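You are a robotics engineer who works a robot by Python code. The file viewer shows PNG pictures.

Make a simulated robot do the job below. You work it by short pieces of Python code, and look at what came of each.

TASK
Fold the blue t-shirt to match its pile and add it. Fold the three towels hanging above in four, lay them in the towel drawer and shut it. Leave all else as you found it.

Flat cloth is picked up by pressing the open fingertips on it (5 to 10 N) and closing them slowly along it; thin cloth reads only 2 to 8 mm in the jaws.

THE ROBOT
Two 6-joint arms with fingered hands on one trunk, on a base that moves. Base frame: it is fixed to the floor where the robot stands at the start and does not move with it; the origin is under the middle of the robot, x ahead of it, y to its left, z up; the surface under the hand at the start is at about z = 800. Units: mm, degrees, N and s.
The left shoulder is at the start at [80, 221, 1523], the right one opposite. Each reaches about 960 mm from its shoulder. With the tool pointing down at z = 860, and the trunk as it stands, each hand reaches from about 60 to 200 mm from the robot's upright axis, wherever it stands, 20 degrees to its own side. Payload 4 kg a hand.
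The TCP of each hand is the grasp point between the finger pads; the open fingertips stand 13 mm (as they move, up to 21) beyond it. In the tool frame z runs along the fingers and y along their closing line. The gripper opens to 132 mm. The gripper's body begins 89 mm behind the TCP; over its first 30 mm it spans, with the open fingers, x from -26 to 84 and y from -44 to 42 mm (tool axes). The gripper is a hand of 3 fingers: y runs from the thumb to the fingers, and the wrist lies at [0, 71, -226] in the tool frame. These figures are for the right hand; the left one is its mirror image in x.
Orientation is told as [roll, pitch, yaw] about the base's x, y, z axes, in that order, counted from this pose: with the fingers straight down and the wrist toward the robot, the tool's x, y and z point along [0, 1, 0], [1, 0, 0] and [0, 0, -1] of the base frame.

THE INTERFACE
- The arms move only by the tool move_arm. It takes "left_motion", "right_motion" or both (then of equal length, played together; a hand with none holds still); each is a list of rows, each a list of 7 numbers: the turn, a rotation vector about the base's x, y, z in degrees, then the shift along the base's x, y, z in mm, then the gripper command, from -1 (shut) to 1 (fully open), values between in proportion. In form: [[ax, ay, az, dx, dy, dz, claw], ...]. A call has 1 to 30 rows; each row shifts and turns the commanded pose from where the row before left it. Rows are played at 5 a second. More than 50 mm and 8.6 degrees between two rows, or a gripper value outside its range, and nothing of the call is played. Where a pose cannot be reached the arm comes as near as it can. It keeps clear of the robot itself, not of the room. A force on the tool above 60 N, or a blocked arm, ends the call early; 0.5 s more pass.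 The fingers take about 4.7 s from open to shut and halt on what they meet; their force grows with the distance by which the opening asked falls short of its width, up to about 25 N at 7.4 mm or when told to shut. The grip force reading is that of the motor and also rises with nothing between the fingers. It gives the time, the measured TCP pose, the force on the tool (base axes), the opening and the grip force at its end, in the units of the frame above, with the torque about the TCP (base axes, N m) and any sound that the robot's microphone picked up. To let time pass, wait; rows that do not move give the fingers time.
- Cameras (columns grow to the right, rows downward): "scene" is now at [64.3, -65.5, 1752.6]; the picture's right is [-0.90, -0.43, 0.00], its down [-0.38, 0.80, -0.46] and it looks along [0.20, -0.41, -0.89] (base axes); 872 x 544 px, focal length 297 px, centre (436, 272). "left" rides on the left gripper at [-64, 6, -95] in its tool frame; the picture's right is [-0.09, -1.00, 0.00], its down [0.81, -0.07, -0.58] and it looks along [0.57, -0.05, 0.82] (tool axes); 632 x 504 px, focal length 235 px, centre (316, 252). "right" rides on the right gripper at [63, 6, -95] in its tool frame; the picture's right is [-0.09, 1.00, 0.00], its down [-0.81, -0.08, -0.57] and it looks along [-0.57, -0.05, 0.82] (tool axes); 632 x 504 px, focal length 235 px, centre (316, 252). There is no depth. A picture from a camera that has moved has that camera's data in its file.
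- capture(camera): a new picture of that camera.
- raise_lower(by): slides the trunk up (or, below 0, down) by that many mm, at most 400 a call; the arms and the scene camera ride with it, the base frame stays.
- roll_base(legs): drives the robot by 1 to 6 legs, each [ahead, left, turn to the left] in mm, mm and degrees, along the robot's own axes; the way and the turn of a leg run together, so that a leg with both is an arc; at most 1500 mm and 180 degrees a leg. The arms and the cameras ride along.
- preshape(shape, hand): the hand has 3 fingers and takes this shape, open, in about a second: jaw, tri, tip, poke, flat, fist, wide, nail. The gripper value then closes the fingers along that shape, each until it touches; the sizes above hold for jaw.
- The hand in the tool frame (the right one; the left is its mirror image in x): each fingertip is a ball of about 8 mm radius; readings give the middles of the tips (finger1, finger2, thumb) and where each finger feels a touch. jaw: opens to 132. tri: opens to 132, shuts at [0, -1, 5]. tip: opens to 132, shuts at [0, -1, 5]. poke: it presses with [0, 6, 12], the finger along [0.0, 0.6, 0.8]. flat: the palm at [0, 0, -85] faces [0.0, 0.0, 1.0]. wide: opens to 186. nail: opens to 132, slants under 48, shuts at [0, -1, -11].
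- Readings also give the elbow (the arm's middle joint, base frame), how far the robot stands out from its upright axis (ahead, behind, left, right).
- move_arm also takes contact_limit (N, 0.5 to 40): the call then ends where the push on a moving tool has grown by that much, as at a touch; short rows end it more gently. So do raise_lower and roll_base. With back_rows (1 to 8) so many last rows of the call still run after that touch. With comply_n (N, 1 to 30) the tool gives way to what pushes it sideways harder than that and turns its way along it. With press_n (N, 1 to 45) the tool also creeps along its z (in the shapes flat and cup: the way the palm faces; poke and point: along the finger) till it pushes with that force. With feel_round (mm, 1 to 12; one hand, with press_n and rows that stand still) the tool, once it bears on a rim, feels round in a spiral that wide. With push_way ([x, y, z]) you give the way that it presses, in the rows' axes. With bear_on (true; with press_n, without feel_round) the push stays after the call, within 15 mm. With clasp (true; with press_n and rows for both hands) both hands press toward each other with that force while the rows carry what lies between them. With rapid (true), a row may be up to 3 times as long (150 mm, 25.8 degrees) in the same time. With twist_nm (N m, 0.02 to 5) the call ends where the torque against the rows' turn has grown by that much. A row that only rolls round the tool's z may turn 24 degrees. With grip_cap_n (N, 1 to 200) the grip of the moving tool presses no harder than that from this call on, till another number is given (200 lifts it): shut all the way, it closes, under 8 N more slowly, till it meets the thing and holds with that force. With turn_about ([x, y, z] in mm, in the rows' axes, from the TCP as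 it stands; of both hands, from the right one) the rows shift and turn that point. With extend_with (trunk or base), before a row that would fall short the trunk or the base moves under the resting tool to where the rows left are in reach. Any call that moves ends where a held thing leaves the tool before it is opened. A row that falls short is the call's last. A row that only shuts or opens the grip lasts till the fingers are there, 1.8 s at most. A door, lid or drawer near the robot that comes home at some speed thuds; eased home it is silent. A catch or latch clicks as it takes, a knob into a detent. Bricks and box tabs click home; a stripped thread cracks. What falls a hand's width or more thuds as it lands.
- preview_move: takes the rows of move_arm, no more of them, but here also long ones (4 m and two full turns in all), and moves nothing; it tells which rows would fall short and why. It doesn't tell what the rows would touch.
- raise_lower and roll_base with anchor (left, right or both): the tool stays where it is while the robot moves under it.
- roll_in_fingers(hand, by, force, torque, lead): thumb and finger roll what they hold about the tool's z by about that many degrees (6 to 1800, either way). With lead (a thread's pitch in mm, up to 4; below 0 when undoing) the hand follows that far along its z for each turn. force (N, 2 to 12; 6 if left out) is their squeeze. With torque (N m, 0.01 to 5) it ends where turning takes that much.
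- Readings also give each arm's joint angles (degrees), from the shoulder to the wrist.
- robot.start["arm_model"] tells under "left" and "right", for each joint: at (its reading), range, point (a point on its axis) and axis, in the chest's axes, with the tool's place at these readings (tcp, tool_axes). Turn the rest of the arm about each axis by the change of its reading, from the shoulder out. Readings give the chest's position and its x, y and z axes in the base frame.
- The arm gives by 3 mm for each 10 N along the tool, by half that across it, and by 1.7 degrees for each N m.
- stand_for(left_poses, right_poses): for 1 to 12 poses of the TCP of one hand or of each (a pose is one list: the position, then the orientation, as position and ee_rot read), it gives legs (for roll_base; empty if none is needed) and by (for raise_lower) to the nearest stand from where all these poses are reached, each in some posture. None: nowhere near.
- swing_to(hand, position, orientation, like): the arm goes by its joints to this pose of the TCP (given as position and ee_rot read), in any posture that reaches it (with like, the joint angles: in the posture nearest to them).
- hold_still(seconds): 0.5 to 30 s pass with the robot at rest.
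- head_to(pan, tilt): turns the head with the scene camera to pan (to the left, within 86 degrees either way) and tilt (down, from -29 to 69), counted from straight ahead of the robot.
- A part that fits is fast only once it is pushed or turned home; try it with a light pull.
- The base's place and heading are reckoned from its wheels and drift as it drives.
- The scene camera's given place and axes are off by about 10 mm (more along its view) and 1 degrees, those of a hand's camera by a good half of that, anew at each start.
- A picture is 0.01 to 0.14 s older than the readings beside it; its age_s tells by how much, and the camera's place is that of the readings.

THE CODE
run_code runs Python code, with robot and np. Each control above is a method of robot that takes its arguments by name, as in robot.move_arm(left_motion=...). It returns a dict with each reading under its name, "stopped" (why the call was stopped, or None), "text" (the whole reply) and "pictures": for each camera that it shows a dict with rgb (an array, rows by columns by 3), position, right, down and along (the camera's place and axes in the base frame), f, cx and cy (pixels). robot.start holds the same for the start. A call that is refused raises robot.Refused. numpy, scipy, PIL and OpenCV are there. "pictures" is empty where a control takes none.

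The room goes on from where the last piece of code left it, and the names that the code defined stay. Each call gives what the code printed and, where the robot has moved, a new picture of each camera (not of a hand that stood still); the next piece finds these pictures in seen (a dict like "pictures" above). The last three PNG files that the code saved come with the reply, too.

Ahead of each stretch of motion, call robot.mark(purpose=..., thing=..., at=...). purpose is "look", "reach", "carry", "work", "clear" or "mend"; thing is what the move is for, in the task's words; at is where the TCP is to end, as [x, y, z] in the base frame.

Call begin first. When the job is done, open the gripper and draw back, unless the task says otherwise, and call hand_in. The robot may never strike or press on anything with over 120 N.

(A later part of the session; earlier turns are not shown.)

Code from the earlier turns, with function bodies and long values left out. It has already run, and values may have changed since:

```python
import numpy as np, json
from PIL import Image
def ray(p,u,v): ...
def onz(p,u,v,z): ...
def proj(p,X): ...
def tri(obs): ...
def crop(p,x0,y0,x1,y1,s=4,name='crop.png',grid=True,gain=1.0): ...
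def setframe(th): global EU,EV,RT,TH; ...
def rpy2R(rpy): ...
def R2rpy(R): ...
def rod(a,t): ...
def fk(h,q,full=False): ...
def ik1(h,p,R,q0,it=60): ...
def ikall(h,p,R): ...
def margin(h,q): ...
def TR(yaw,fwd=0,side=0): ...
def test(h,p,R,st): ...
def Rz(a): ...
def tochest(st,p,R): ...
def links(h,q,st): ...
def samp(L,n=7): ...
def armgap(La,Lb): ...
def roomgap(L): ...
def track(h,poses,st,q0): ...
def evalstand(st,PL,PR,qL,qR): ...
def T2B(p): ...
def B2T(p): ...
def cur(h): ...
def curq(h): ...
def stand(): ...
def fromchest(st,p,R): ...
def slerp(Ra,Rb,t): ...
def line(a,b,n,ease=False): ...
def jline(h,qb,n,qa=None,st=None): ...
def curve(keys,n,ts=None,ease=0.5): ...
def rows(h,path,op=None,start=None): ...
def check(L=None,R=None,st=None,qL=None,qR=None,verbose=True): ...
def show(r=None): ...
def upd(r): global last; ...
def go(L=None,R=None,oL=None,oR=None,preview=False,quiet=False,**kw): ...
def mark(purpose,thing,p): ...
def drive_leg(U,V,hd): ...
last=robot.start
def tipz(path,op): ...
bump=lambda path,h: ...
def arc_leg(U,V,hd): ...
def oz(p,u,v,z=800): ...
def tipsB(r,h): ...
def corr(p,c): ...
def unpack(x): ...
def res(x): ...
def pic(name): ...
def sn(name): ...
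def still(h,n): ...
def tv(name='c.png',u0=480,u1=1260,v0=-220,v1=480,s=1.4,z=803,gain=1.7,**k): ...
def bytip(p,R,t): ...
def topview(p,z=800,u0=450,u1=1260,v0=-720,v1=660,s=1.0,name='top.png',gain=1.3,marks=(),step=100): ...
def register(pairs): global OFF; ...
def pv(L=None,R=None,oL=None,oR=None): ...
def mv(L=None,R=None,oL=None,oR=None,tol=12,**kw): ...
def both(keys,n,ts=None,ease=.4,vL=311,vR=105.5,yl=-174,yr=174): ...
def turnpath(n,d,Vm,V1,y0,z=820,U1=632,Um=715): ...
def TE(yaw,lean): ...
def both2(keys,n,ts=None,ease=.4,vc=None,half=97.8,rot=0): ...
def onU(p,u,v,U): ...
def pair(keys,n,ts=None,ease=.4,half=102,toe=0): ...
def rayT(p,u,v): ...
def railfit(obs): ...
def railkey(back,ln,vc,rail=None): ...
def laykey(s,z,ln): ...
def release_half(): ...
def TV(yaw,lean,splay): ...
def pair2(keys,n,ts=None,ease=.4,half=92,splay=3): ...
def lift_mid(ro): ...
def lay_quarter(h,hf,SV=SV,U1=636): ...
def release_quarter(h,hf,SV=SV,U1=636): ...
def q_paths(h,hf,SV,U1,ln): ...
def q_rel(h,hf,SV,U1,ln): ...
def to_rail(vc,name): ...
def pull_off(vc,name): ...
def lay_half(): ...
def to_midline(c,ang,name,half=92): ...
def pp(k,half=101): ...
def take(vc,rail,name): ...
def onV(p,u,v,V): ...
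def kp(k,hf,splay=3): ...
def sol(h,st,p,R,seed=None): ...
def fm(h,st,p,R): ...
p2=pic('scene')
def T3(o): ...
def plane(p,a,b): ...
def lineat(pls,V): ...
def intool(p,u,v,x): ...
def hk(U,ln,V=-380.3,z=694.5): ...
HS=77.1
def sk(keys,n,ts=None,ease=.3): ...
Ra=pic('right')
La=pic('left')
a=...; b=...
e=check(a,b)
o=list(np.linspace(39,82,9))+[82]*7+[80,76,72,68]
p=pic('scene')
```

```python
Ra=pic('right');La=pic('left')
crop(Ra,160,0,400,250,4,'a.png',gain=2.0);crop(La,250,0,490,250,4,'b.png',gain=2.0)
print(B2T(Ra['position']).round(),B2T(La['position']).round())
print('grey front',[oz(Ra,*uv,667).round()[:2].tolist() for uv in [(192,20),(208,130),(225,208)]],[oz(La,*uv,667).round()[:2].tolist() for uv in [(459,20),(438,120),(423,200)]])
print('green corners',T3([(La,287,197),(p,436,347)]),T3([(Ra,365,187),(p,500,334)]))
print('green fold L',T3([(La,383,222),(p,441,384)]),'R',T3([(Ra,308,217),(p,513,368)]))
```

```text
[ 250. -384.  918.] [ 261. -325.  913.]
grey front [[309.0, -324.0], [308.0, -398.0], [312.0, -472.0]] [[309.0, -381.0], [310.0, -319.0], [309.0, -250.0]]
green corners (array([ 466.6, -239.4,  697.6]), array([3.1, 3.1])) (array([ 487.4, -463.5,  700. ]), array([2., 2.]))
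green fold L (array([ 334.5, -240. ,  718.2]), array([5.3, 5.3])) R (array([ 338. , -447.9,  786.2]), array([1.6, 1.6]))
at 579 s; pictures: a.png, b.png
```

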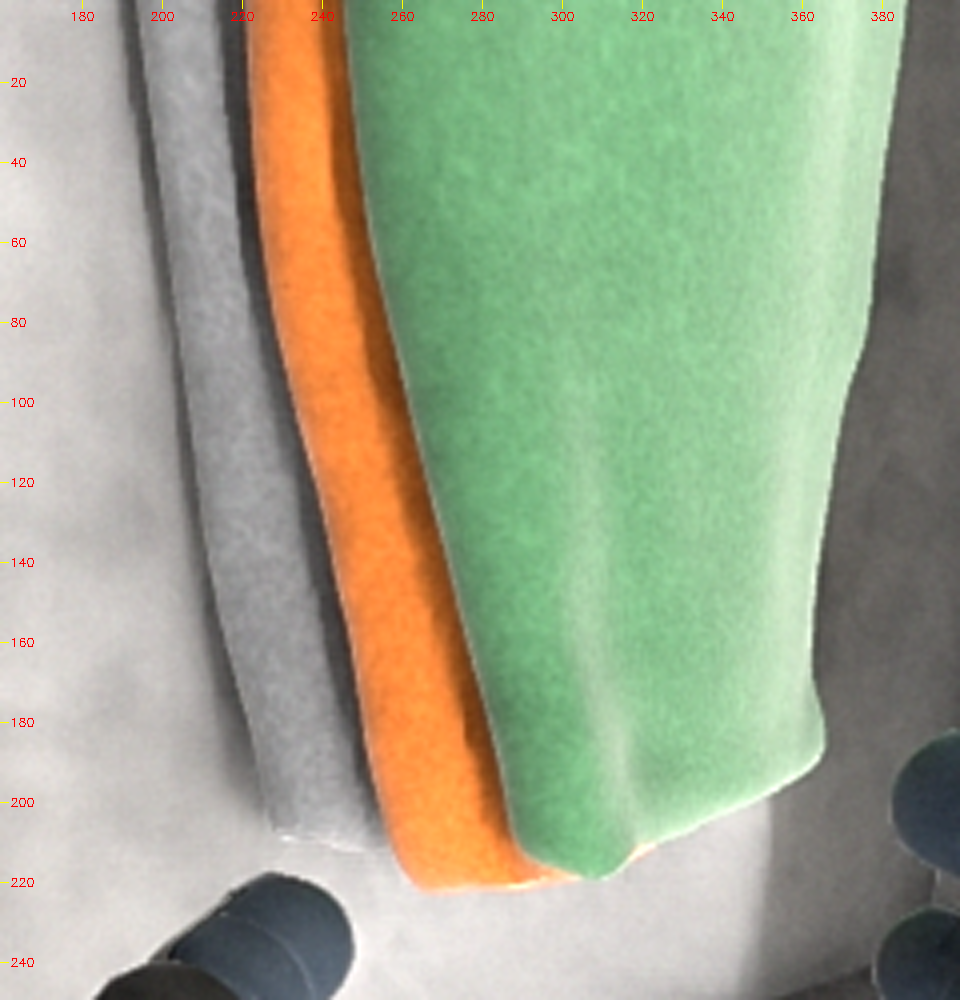

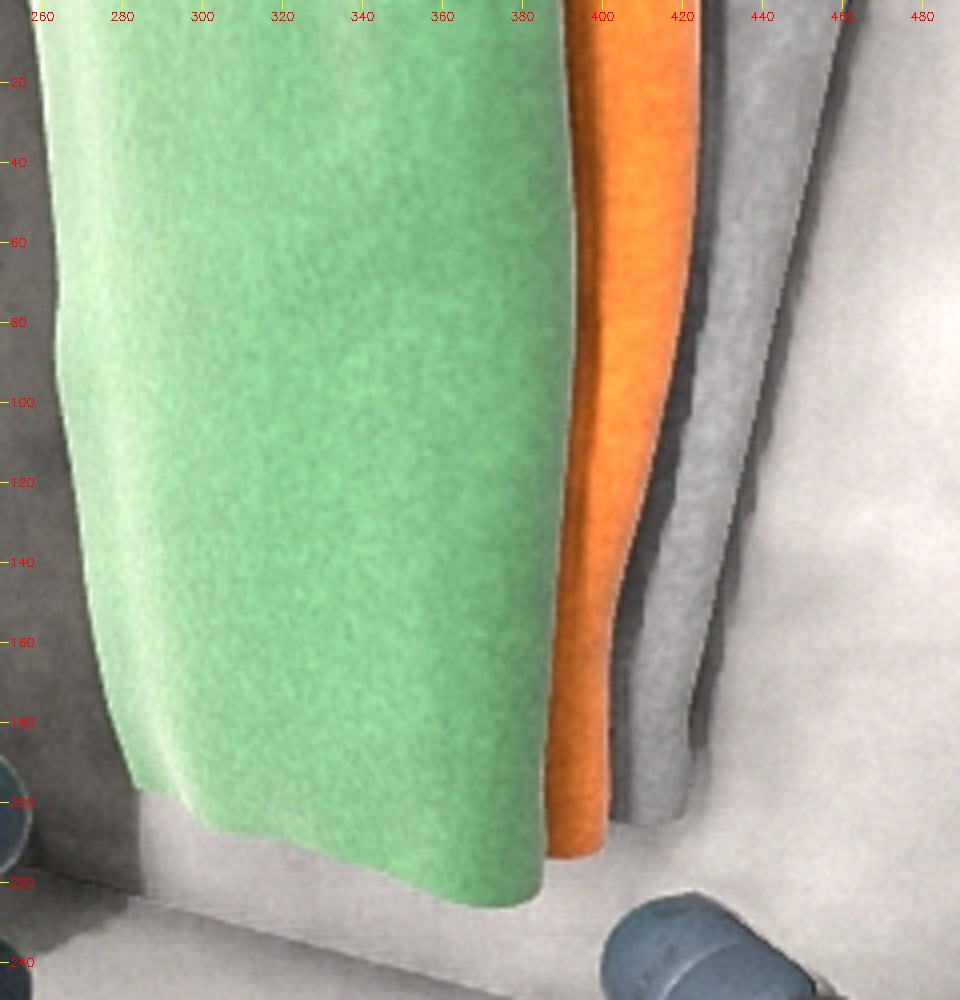

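```python
R5=Ra;L5=La
PR=curve([cur('right'),(np.array([205,-400,838.]),TE(4,36)),(np.array([146,-384,795.]),TE(1,36)),(np.array([152,-381,732.]),TE(0,38))],20,ts=[0,8,14,20],ease=.3)
PL=curve([cur('left'),(np.array([320,-150,875.]),TE(-9,42)),(np.array([325,-10,895.]),TE(-8,48))],20,ts=[0,9,20],ease=.4)
e=check(PL,PR);assert e['err']<1
mark('reach','towel drawer',(172,-381,730))
mv(PL,PR,oL=list(np.linspace(68,80,20)),oR=list(np.linspace(62,4,15))+[4]*5)
p=pic('scene');crop(p,400,310,590,450,5.5,'a.png',gain=1.6)
topview(p,710,260,560,-540,-190,2.6,'b.png',gain=1.6)
```

```text
ikerr 0.2 margins 9 12 armgap 6 wall/towel/table [462. 732. 257.] end [-12. -27. 131.  -1. -97.   3.] [-13. -46. 115.   1. -71.  13.] maxdq [np.float64(3.0), np.float64(4.0)]
  left max step 0.9 16.6
  right max step 0.7 17.4
t 584.7 stopped: None stand [ -73. -175.    0. 1400.]
  left [325.6 -10.1 895.6] rpy [  0.1 -47.7  -8. ] F [1.5 0.8 1.8] open 78.6 grip 0.1 q [-12. -27. 132.  -0. -97.   3.]
  right [ 152.6 -380.1  731.5] rpy [ -0.  -37.6   0.2] F [ 1.2 -1.7  2.2] open 3.0 grip 0.0 q [-13. -46. 115.   1. -72.  13.]
  > left joints allow a turn about the tool's z of: [170.0, -80.0]
  > right joints allow a turn about the tool's z of: [20.0, -110.0]
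at 585 s; pictures: scene, right, left, a.png, b.png
```

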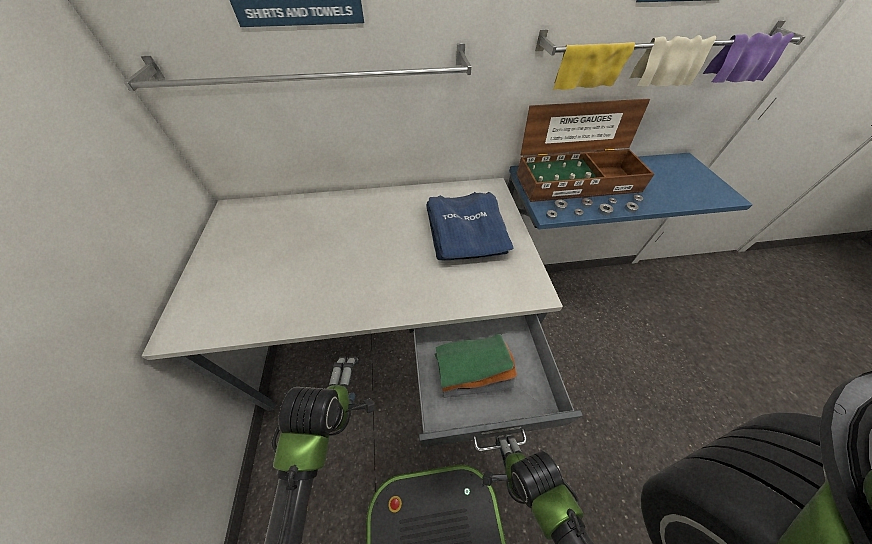

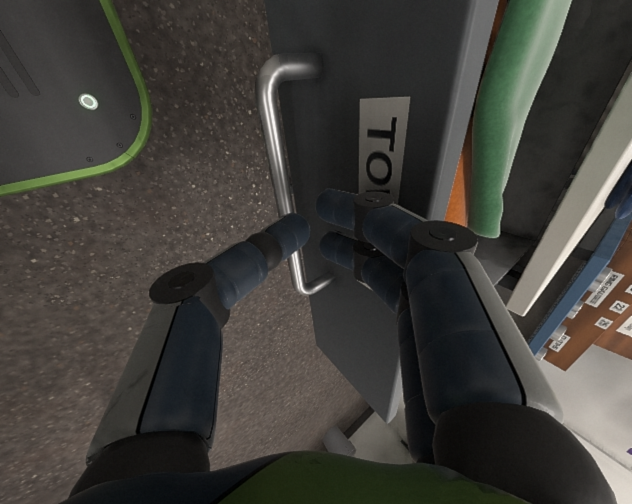

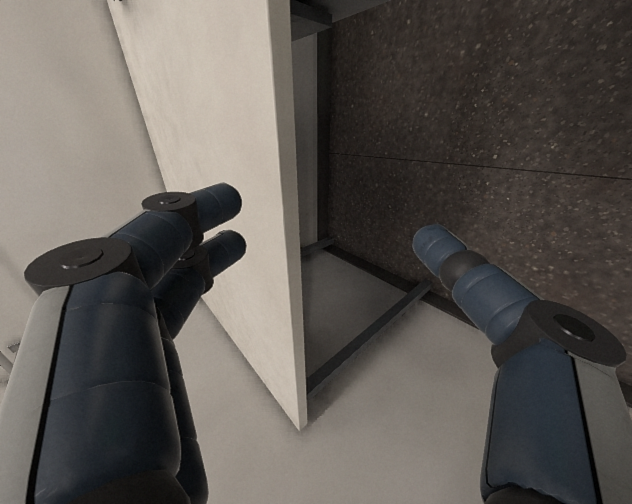

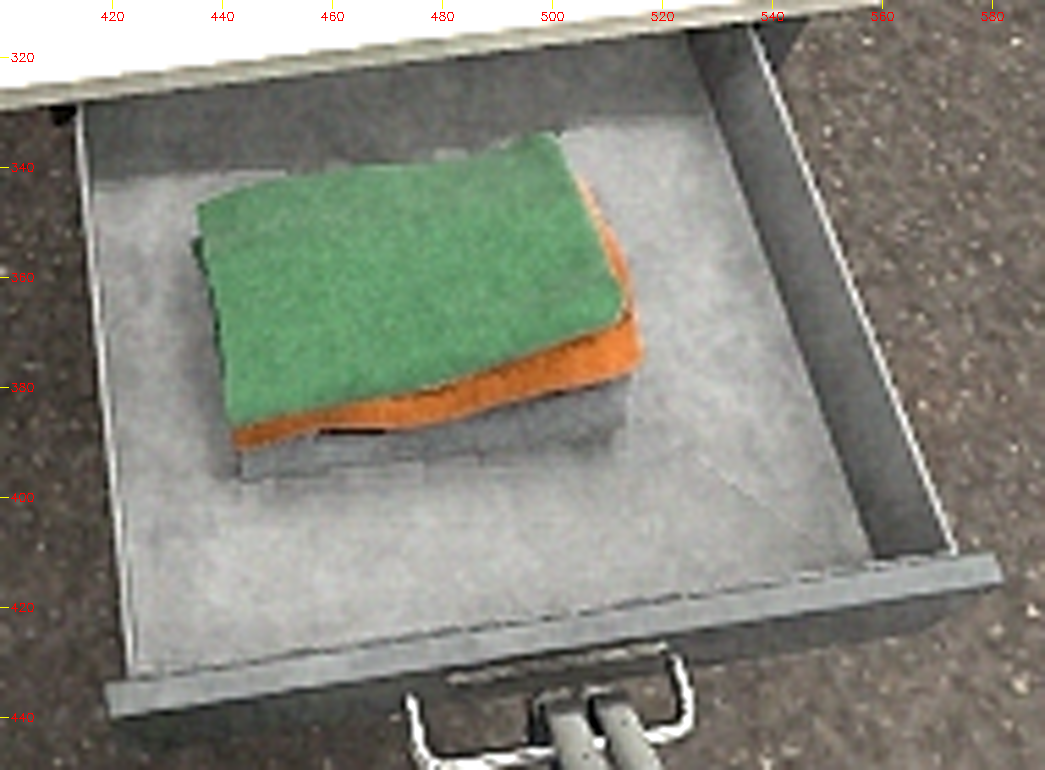

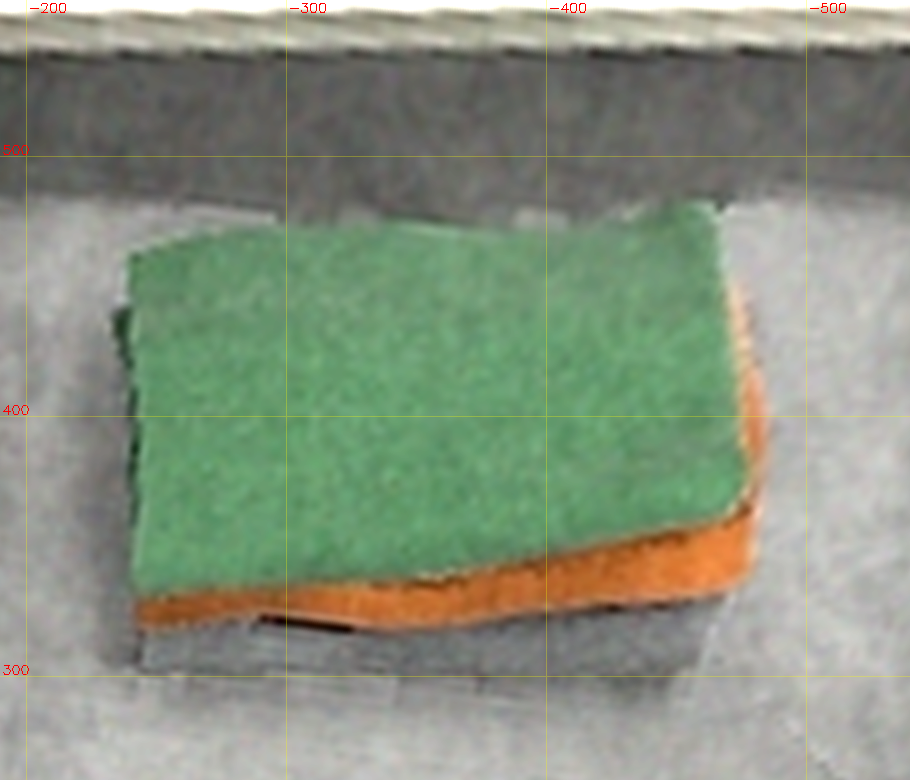

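```python
Ra=pic('right')
for U in (350,380,420): print(U,[onU(Ra,*uv,U).round()[1:].tolist() for uv in [(569,5),(525,130),(500,225)]])
top=max(onU(Ra,*uv,350)[2] for uv in [(569,5),(525,130),(500,225)]);print(top)
assert top<762
PR=curve([cur('right'),(np.array([174,-381,730.]),TE(0,39)),(np.array([320,-380.5,729.]),TE(0,48)),(np.array([462,-380,728.]),TE(0,56))],30,ts=[0,4,17,30],ease=.25)
e=check(None,PR);assert e['err']<1
mark('work','towel drawer',(501,-380,728))
mv(None,PR,oR=3)
print([l for l in last['text'].split('\n') if 'sound' in l or 'heard' in l or 'touch' in l])
```

```text
350 [[-292.0, 747.0], [-362.0, 748.0], [-444.0, 757.0]]
380 [[-289.0, 739.0], [-367.0, 741.0], [-458.0, 750.0]]
420 [[-284.0, 728.0], [-373.0, 730.0], [-477.0, 741.0]]
756.8436024137334
ikerr 0.2 margins 16 21 armgap 247 wall/towel/table [482. 663. 105.] end [-12. -26. 131.  -1. -98.   3.] [ -2.  -8.  86.  -1. -62.   3.] maxdq [np.float64(0.0), np.float64(2.0)]
  right max step 0.8 14.2
t 591.2 stopped: None stand [ -73. -175.    0. 1400.]
  left [325.5 -10.  895. ] rpy [  0.1 -47.7  -8. ] F [2.5 1.5 2.6] open 78.6 grip 0.0 q [-12. -27. 132.  -0. -97.   3.]
  right [ 456.9 -380.3  726. ] rpy [  0.1 -55.6  -0.4] F [-7.8 -4.4  2. ] open 3.0 grip 0.1 q [ -3.  -9.  87.  -1. -62.   4.]
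  > right_touch: [[11.2, 13.9, 10.8], [-11.6, 14.2, 11.6], -]
  > right joints allow a turn about the tool's z of: [160.0, -170.0]
['right_touch: [[11.2, 13.9, 10.8], [-11.6, 14.2, 11.6], -]']
at 591 s; pictures: scene, right
```

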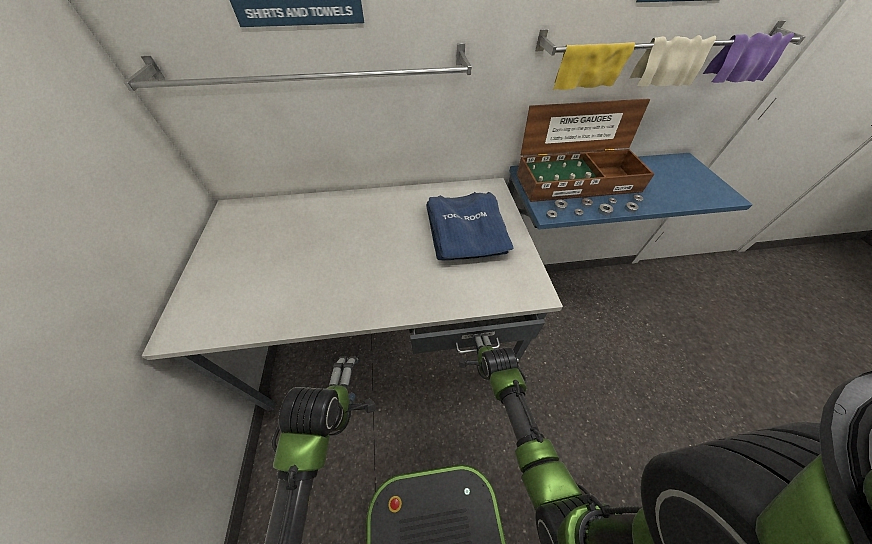

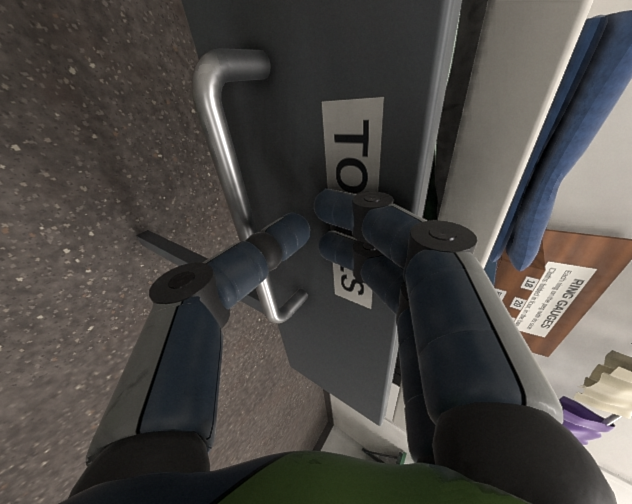

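```python
PR=curve([cur('right'),(np.array([512,-380,727.]),TE(0,58))],14,ease=0)
mv(None,PR,oR=3,contact_limit=12)
print(last['text'][-900:])
Ra=pic('right');Image.fromarray(np.clip(Ra['rgb']*1.6,0,255).astype('uint8')).save('a.png')
```

```text
t 594.6 stopped: stopped in row 14 (right hand): the force on the tool changed by as much as was asked; the commanded pose now lies on the row's line, as far along as the tool got stand [ -71. -175.    0. 1400.]
  left [326.4 -10.  894.6] rpy [  0.1 -47.7  -7.9] F [1.3 1.1 1.7] open 78.6 grip 0.0 q [-12. -27. 132.  -0. -97.   3.]
  right [ 501.2 -379.9  726.3] rpy [ -0.1 -57.7   0.2] F [-4.3 -4.1  2.9] open 3.3 grip 0.1 q [ -2.  -4.  80.  -1. -59.   3.]
  > right_touch: [[11.6, 15.0, 12.5], [-11.5, 15.2, 12.3], -]
  > right joints allow a turn about the tool's z of: [160.0, -170.0]
  > heard: click
  > stopped in row 14 (right hand): the force on the tool changed by as much as was asked; the commanded pose now lies on the row's line, as far along as the tool got

right_contact_force: [-5.4, -2.5, 2.9]
right_moment: [0.59, 0.32, 0.46]
right_opening: 3.3
right_grip_force: 0.1
right_shape: jaw
right_fingertips: [[11.9, 10.7, 6.0], [-11.6, 11.3, 5.7], [-0.4, -11.1, 4.0]]
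right_touch: [[11.6, 15.0, 12.5], [-11.5, 15.2, 12.3], -]
right_joint angles: [-2.2, -3.5, 0.0, 80.0, -1.0, -58.8, 2.9]
right_elbow: [-107.0, -389.0, 1024.0]
right joints allow a turn about the tool's z of: [160.0, -170.0]
trunk travel left (down, up): [-653.0, 187.0]
robot x, y, heading: [-127.2, -148.0, -18.8]
stands out: [590.0, 290.0, 310.0, 300.0]
chest position: [-125.2, -150.4, 1400.0]
chest axes: [[0.9473, -0.3204, -0.0007], [0.3204, 0.9473, 0.0001], [0.0006, -0.0003, 1.0]]
head pan, tilt: [-7.9, 52.0]
heard: click
stopped in row 14 (right hand): the force on the tool changed by as much as was asked; the commanded pose now lies on the row's line, as far along as the tool got
at 595 s; pictures: scene, right, a.png
```

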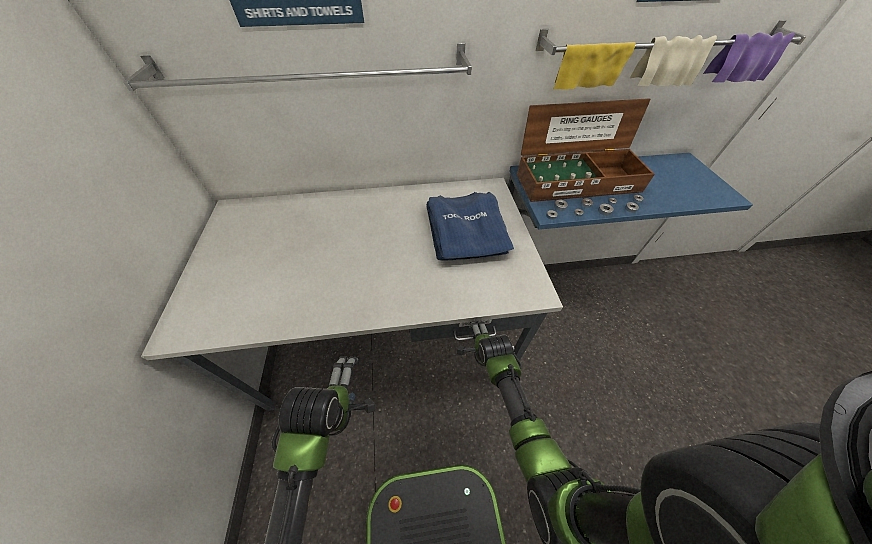

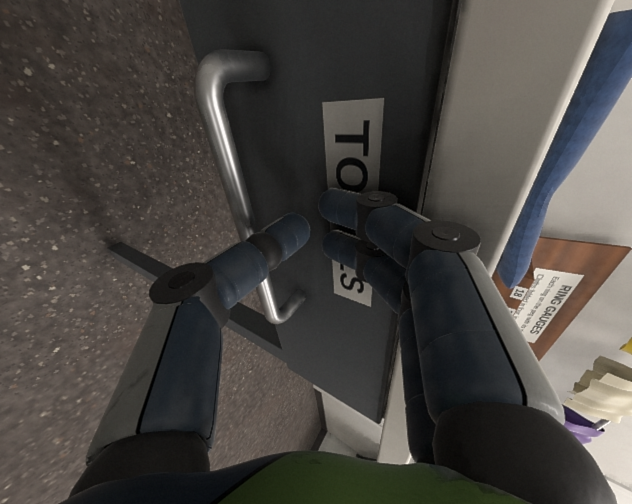

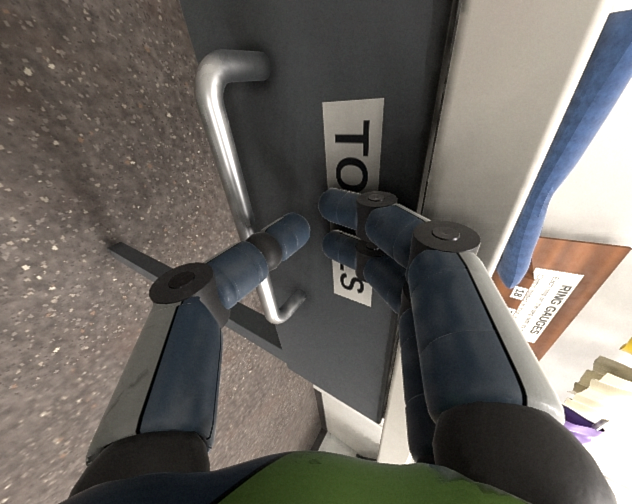

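```python
PR=curve([cur('right'),(np.array([462,-381,745.]),TE(0,57)),(np.array([385,-388,805.]),TE(3,53)),(np.array([330,-395,875.]),TE(6,48))],18,ts=[0,4,11,18],ease=.4)
e=check(None,PR);assert e['err']<1
mark('clear','towel drawer',(330,-395,875))
mv(None,PR,oR=[3,3,4,6]+list(np.linspace(12,90,14)))
p=pic('scene');crop(p,400,175,580,360,5,'a.png',gain=1.7)
print('handle now',oz(p,455.5,338,697).round(),'before',oz(p2,455.5,338,697).round())
crop(p2,400,175,580,360,5,'b.png',gain=1.7)
```

```text
ikerr 0.2 margins 16 19 armgap 227 wall/towel/table [482. 634.  74.] end [-12. -26. 131.  -1. -97.   3.] [  4. -28. 128.   1. -93. -10.] maxdq [np.float64(0.0), np.float64(4.0)]
  right max step 1.0 17.7
t 598.7 stopped: None stand [ -72. -175.    0. 1400.]
  left [325.8  -9.9 894.8] rpy [  0.1 -47.7  -8. ] F [1.8 0.4 2. ] open 78.6 grip 0.0 q [-12. -27. 132.  -0. -97.   3.]
  right [ 332.9 -394.8  876.9] rpy [  0.4 -48.7   5.7] F [ 2.2 -2.4  1.9] open 90.0 grip 0.1 q [  4. -28. 129.   2. -92. -10.]
  > right joints allow a turn about the tool's z of: [30.0, -150.0]
handle now [ 493. -311.  697.] before [ 494. -311.  697.]
at 599 s; pictures: scene, right, a.png, b.png
```

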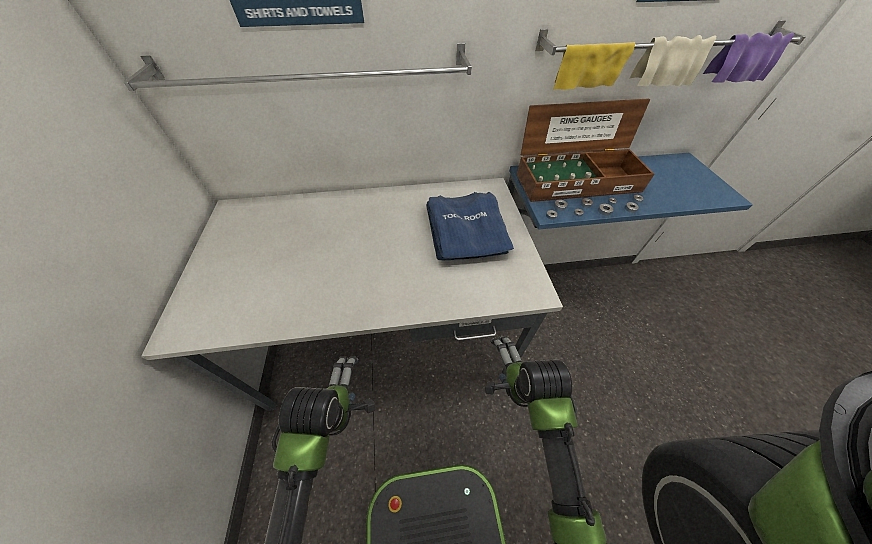

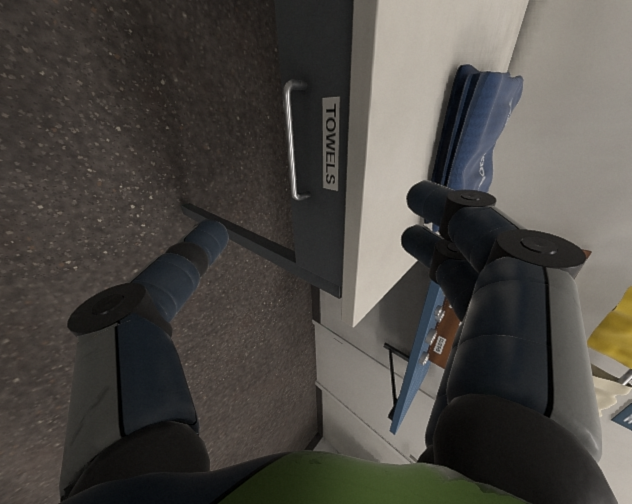

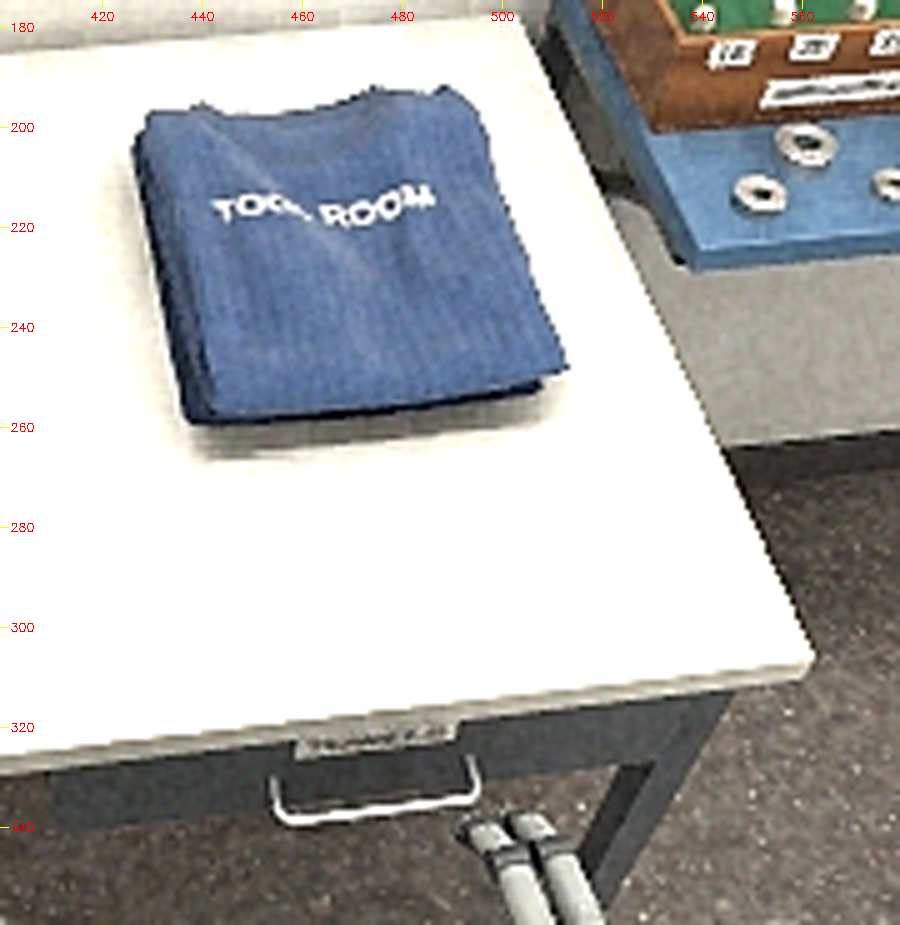

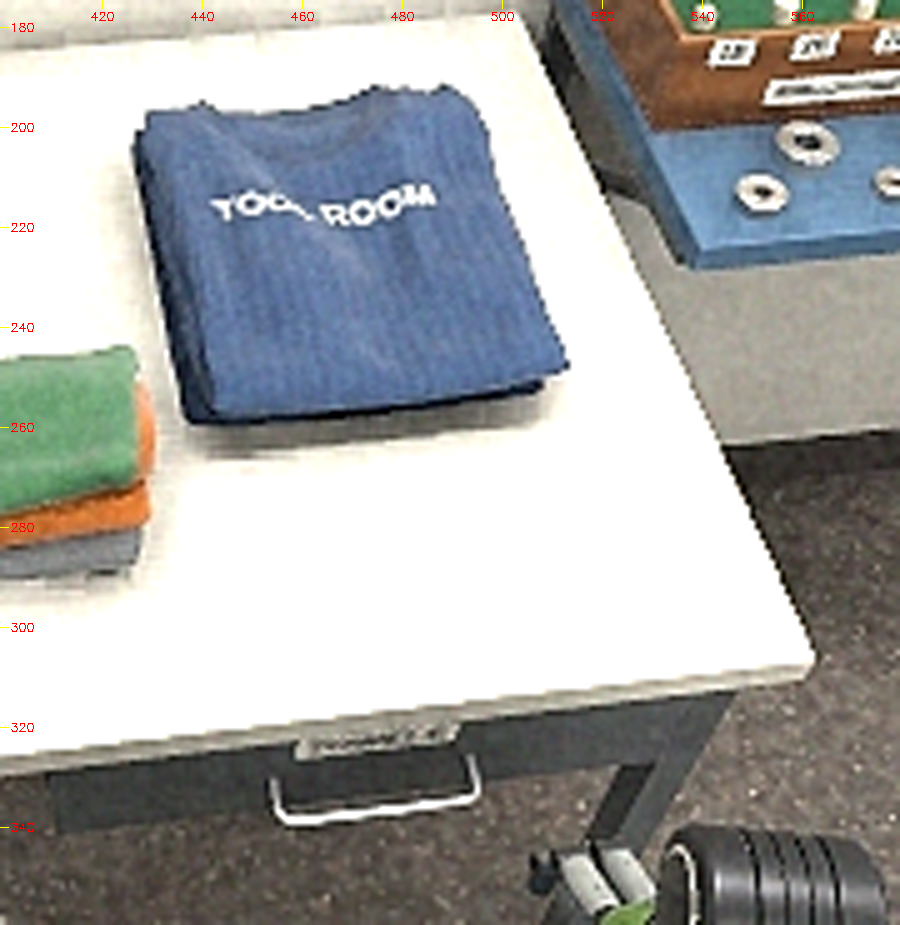

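Request:
hand_in()

```text
Handed in.
```

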